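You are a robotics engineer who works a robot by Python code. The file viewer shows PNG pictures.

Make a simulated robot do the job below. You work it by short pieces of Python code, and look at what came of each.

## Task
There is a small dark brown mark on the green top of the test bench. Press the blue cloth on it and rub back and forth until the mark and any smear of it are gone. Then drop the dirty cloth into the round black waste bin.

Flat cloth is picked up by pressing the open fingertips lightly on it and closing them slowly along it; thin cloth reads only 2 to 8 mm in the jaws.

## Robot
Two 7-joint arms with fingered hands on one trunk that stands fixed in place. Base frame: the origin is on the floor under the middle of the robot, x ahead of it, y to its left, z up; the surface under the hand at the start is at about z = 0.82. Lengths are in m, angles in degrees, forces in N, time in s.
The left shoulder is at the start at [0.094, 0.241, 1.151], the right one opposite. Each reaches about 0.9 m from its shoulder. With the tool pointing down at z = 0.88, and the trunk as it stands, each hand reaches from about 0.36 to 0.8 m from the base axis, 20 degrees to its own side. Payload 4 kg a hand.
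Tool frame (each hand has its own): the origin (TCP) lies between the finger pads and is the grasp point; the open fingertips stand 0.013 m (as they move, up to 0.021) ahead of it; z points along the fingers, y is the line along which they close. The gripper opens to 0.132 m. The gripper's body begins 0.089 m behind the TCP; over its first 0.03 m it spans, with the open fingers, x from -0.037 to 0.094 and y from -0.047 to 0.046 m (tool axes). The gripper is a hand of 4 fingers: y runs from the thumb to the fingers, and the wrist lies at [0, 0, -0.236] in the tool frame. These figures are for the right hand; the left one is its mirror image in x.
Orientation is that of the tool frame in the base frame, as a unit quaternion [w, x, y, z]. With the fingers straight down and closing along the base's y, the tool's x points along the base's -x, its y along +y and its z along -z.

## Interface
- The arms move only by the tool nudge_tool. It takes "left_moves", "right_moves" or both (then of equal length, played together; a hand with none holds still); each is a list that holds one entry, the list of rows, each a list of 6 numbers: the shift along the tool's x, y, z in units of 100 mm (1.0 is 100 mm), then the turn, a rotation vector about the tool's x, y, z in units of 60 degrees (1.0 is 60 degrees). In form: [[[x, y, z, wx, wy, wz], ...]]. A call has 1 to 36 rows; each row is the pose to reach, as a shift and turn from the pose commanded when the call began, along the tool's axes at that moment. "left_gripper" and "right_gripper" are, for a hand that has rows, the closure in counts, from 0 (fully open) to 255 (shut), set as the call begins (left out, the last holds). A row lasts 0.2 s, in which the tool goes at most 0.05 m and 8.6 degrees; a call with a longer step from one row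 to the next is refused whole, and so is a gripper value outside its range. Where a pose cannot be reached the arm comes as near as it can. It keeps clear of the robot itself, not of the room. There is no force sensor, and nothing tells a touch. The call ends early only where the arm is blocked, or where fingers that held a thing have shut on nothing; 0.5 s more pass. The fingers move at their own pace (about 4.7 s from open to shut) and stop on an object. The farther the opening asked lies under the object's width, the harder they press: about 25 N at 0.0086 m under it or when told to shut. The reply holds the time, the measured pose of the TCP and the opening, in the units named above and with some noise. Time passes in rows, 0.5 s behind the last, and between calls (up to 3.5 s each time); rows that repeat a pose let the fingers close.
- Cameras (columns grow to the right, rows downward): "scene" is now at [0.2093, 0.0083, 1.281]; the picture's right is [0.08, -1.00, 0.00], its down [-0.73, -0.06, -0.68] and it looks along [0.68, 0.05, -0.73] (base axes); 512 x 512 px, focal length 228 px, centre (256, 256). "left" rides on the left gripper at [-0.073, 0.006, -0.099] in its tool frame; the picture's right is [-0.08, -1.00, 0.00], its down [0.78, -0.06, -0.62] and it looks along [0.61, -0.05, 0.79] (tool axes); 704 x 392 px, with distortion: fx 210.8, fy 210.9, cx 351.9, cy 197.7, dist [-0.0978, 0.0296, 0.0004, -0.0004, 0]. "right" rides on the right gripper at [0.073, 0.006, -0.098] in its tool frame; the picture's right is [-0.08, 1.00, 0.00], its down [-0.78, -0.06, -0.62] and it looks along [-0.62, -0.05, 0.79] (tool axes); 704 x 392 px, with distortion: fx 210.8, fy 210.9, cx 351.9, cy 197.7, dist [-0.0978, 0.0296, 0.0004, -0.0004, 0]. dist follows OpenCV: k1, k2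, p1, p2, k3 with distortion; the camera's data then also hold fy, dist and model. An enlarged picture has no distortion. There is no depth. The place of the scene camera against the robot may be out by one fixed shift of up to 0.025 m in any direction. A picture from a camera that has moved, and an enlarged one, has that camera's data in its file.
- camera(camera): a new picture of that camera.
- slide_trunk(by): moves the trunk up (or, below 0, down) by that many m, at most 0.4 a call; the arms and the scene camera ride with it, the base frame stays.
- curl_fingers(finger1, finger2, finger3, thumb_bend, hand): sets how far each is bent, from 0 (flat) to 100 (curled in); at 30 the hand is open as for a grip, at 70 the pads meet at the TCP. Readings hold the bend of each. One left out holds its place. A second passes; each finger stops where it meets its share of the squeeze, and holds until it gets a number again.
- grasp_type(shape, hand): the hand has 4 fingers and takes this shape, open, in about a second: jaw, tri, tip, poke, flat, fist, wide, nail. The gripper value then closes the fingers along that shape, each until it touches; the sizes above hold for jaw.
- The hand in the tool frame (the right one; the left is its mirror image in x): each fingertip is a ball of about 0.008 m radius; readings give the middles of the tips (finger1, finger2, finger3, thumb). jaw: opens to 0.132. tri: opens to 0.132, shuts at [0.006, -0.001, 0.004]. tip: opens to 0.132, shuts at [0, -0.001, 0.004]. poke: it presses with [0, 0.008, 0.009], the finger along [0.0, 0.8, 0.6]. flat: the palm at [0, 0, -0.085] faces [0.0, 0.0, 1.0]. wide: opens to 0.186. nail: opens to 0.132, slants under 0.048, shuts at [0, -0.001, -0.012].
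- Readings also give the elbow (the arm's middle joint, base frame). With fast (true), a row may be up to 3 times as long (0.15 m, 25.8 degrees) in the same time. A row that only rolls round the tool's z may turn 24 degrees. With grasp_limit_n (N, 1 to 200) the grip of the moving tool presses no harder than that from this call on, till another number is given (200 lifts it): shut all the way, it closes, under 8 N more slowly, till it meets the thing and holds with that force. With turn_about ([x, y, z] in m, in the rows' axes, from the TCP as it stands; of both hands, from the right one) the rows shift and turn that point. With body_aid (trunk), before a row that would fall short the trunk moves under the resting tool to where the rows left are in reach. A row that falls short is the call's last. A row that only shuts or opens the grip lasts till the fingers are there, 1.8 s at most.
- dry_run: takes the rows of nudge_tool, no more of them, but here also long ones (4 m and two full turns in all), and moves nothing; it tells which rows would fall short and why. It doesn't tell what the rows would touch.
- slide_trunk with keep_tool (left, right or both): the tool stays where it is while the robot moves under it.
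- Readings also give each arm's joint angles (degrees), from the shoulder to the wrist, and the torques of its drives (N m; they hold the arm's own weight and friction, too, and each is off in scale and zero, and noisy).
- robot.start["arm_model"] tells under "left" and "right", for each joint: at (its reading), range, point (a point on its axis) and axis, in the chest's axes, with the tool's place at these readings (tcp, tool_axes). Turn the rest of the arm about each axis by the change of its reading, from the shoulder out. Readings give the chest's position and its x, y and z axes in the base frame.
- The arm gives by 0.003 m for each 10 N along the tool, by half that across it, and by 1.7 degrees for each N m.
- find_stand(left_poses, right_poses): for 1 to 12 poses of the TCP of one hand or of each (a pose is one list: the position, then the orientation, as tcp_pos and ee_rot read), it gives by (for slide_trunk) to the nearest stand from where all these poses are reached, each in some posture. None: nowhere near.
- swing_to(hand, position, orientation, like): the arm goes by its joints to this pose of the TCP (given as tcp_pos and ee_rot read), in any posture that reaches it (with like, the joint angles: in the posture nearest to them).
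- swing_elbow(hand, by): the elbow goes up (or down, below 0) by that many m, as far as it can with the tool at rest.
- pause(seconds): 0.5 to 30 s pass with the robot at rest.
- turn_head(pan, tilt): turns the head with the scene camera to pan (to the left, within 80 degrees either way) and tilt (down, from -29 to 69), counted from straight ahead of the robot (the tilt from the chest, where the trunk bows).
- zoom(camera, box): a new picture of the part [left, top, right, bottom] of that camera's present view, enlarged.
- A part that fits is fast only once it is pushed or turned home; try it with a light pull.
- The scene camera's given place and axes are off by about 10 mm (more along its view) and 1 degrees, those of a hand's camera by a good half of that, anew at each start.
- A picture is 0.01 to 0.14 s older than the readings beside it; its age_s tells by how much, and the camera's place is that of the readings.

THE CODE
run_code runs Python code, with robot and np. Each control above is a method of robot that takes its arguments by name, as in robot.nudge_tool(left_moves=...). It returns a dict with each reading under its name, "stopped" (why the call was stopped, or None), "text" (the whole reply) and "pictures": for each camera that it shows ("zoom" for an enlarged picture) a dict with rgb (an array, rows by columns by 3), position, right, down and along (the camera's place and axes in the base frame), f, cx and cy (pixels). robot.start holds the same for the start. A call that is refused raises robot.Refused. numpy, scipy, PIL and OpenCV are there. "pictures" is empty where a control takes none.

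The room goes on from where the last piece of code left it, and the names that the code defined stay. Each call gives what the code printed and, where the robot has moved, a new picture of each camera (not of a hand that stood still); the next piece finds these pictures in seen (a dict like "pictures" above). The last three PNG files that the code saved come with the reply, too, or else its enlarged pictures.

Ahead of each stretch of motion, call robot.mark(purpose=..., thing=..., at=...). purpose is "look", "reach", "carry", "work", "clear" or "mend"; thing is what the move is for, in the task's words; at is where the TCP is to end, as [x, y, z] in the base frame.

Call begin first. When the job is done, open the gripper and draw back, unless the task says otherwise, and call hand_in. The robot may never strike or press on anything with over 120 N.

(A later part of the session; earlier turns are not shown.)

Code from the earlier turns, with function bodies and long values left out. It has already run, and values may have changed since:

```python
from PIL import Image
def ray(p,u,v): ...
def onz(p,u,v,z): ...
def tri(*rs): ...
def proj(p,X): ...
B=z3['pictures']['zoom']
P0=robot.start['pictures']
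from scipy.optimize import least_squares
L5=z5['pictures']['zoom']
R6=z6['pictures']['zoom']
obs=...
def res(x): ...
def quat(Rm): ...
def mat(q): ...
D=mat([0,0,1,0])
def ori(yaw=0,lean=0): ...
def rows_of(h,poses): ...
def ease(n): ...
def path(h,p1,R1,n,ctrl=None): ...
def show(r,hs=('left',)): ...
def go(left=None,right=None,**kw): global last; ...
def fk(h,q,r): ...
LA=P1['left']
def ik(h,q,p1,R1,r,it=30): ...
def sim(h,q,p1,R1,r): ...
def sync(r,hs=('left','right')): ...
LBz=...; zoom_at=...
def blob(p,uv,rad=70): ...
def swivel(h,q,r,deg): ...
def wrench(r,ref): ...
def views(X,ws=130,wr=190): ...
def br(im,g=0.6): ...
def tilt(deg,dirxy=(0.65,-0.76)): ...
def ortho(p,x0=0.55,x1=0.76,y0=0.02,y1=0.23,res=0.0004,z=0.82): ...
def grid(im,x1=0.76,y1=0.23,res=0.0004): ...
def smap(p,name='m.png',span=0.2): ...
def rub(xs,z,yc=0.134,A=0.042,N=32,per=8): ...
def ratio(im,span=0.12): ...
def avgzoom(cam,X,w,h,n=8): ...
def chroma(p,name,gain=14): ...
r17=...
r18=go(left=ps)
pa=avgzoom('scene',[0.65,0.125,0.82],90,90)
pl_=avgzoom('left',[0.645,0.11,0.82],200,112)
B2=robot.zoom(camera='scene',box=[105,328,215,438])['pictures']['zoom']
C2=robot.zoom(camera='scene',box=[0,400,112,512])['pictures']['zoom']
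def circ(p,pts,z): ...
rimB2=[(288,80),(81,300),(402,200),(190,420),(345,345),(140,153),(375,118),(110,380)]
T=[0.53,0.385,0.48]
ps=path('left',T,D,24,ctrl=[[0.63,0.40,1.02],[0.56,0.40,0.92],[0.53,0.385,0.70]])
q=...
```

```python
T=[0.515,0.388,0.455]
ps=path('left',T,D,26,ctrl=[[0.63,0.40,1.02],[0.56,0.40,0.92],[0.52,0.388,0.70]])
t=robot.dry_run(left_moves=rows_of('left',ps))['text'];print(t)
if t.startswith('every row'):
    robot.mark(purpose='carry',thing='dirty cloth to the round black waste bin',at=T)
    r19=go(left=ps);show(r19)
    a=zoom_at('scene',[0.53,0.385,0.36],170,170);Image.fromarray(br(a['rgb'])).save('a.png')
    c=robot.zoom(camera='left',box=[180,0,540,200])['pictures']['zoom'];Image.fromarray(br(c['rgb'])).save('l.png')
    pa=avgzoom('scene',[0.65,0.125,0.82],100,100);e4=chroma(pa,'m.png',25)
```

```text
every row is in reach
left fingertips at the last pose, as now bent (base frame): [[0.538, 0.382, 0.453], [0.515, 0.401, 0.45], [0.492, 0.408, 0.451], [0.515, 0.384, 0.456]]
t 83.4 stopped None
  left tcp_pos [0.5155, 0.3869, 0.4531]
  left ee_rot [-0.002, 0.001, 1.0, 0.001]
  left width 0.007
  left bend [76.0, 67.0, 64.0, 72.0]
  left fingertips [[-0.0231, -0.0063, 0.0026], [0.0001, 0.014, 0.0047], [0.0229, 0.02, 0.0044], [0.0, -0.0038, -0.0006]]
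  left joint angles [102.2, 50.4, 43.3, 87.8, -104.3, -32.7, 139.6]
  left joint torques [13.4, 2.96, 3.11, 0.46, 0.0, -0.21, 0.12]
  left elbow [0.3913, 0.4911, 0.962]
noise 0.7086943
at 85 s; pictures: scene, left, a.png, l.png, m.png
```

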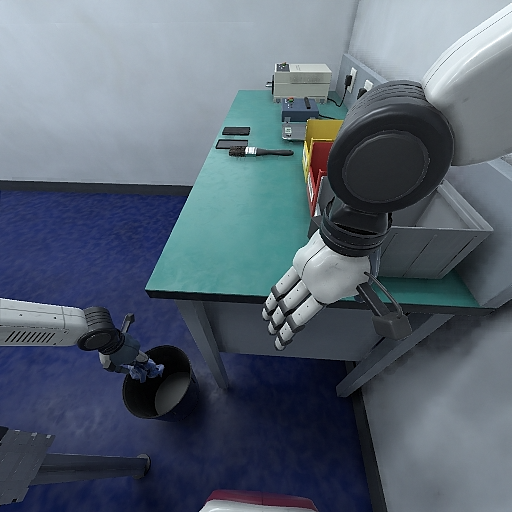

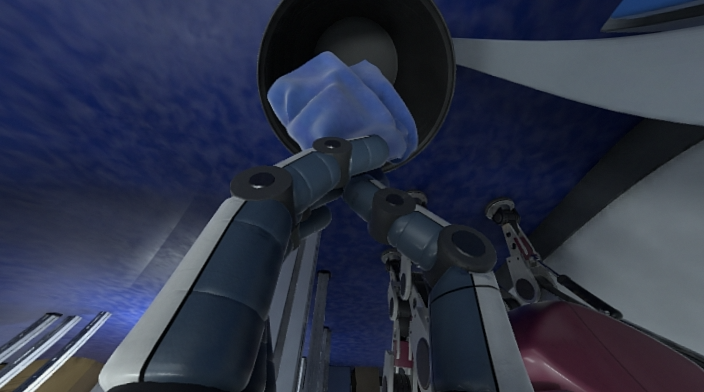

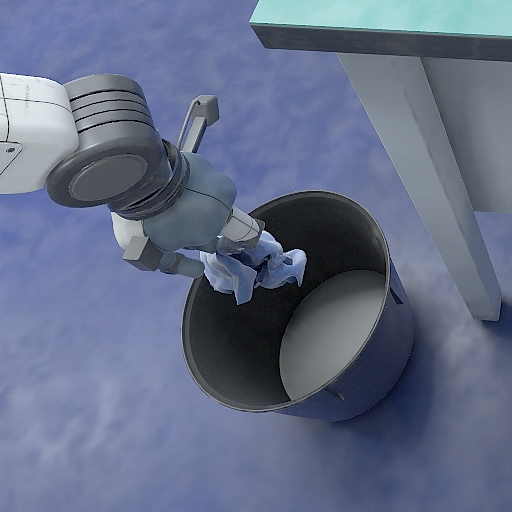

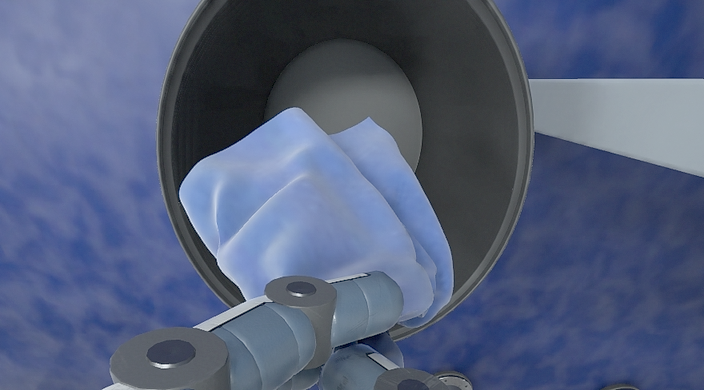

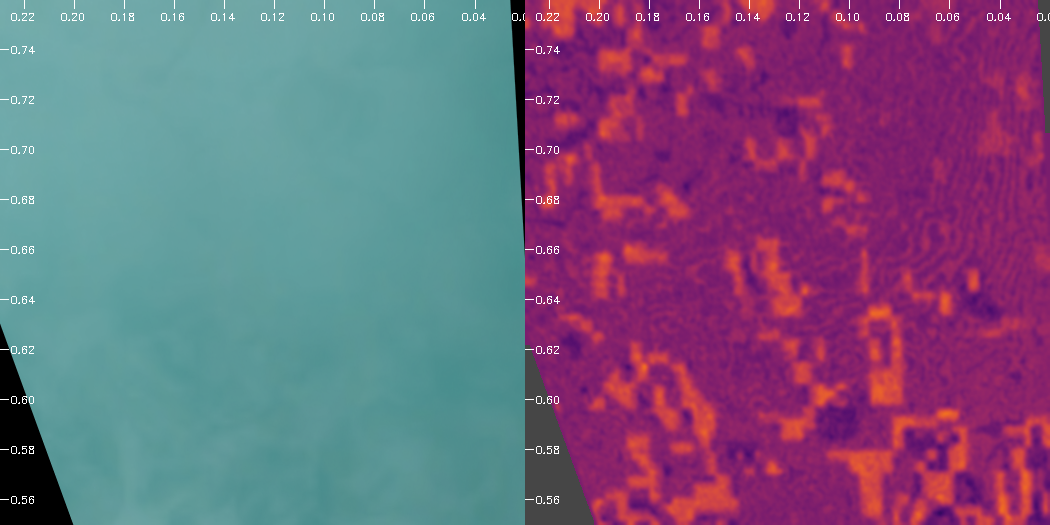

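```python
bc=circ(c,[(158,135),(535,130),(202,0),(494,0),(225,305),(440,322)],0.28);print('bin',bc)
tip=tri(ray(c,369,118),ray(a,302,252));print('cloth tip',tip)
ext=[onz(c,*uv,0.36) for uv in [(179,190),(297,107),(369,118),(453,270)]];print(np.array(ext),[round(float(np.hypot(*(e[:2]-bc[:2]))),3) for e in ext])
if max(np.hypot(*(e[:2]-bc[:2])) for e in ext)<0.09:
    robot.mark(purpose='clear',thing='dirty cloth, dropped into the waste bin',at=T)
    r20=go(left=[(T,D)],left_gripper=0);show(r20)
    a=zoom_at('scene',[0.53,0.385,0.36],170,170);Image.fromarray(br(a['rgb'])).save('a.png')
    c=robot.zoom(camera='left',box=[180,0,540,200])['pictures']['zoom'];Image.fromarray(br(c['rgb'])).save('l.png')
```

```text
bin [0.5295 0.3841 0.1196]
cloth tip (array([0.5704, 0.3758, 0.2666]), [0.0049, 0.0049])
[[0.5452 0.4636 0.36  ]
 [0.5803 0.4096 0.36  ]
 [0.5788 0.3797 0.36  ]
 [0.5178 0.3275 0.36  ]] [0.081, 0.057, 0.05, 0.058]
t 86.4 stopped None
  left tcp_pos [0.5157, 0.3869, 0.4535]
  left ee_rot [-0.001, 0.001, 1.0, 0.001]
  left width 0.1317
  left bend [30.0, 30.0, 30.0, 30.0]
  left fingertips [[-0.0227, 0.0732, 0.0047], [-0.0003, 0.0737, 0.0063], [0.023, 0.0742, 0.0054], [0.0, -0.0765, 0.0035]]
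  left joint angles [102.2, 50.4, 43.3, 87.9, -104.4, -32.7, 139.7]
  left joint torques [13.16, 3.15, 3.1, 0.17, 0.05, -0.21, 0.08]
  left elbow [0.3862, 0.493, 0.9618]
at 86 s; pictures: scene, left, a.png, l.png
```

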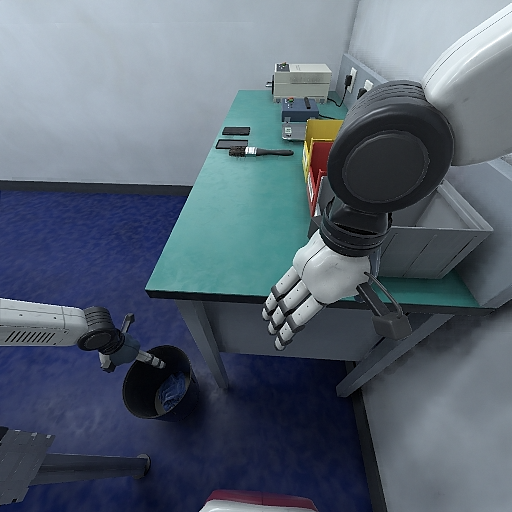

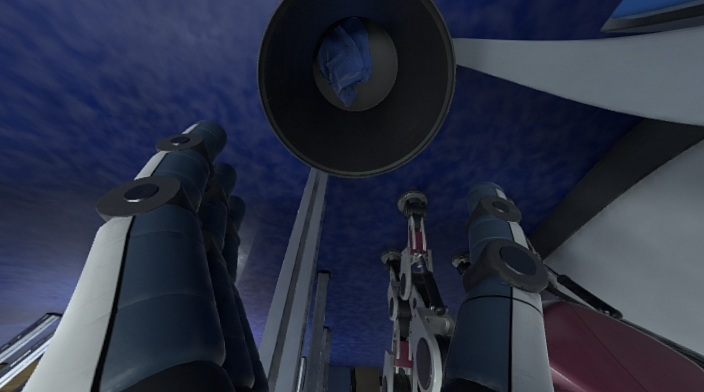

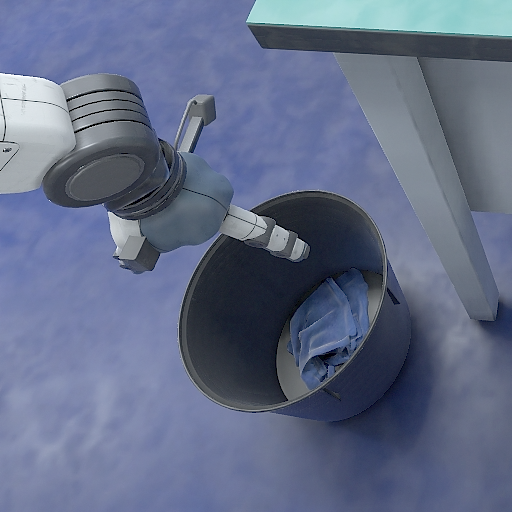

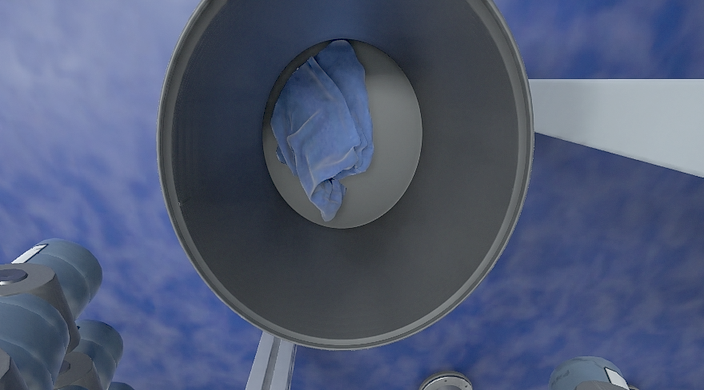

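```python
E=[0.535,0.39,0.66]
robot.mark(purpose='clear',thing='round black waste bin',at=E)
r21=go(left=path('left',E,D,9));show(r21,('left','right'))
a=robot.zoom(camera='scene',box=[130,80,360,310]);b=zoom_at('left',[0.53,0.385,0.1],240,134)
```

```text
t 88.6 stopped None
  left tcp_pos [0.5355, 0.3892, 0.6594]
  left ee_rot [-0.001, 0.001, 1.0, 0.001]
  left width 0.1317
  left bend [30.0, 30.0, 30.0, 29.0]
  left fingertips [[-0.0227, 0.0732, 0.0047], [-0.0003, 0.0737, 0.0063], [0.023, 0.0742, 0.0054], [0.0, -0.0765, 0.0028]]
  left joint angles [133.3, 67.2, 43.4, 111.0, -95.9, -58.5, 132.9]
  left joint torques [11.26, -3.32, 5.39, -0.04, 0.13, -0.29, 0.05]
  left elbow [0.3163, 0.5487, 1.064]
  right tcp_pos [0.4904, -0.0698, 0.864]
  right ee_rot [0.0, -0.216, 0.976, 0.0]
  right width 0.1321
  right bend [30.0, 30.0, 30.0, 30.0]
  right fingertips [[0.0236, 0.0744, 0.0056], [-0.0001, 0.0738, 0.0042], [-0.0228, 0.0735, 0.0042], [0.0, -0.0754, 0.0036]]
  right joint angles [169.3, 13.0, 44.9, 122.3, -49.0, -47.7, -43.5]
  right joint torques [13.76, 0.89, 2.37, -2.7, 0.19, -0.16, -0.03]
  right elbow [0.3931, -0.2973, 1.2993]
at 89 s; pictures: scene, left, 211_zoom.png, 213_zoom.png
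```

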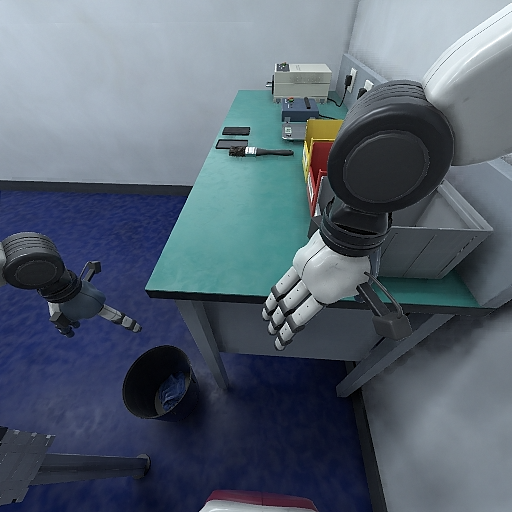

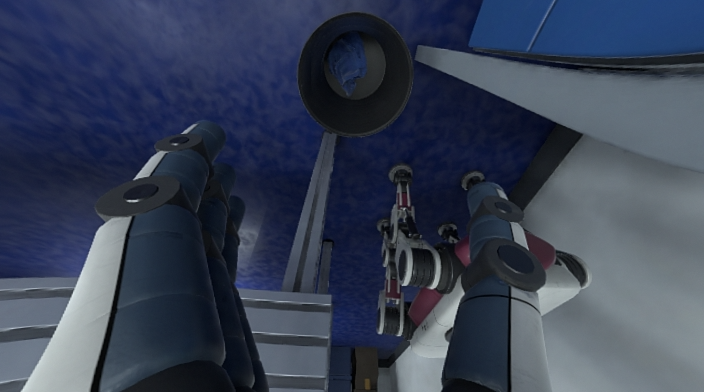

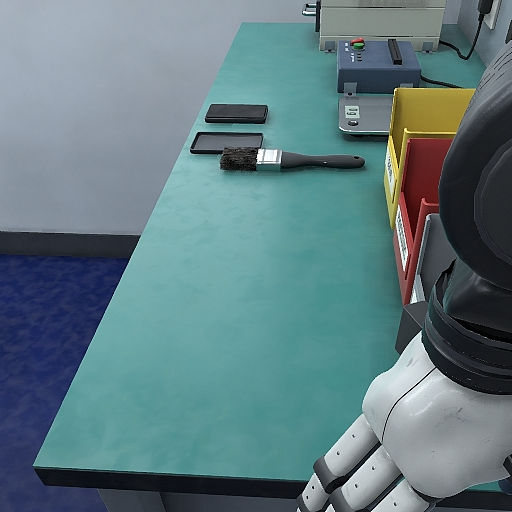

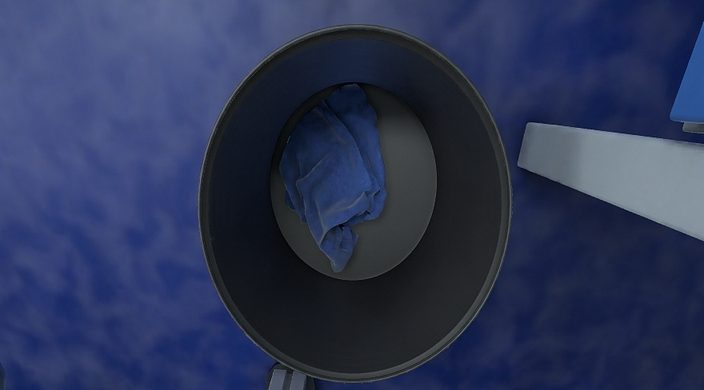

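Request:
hand_in()

```text
Handed in.
```

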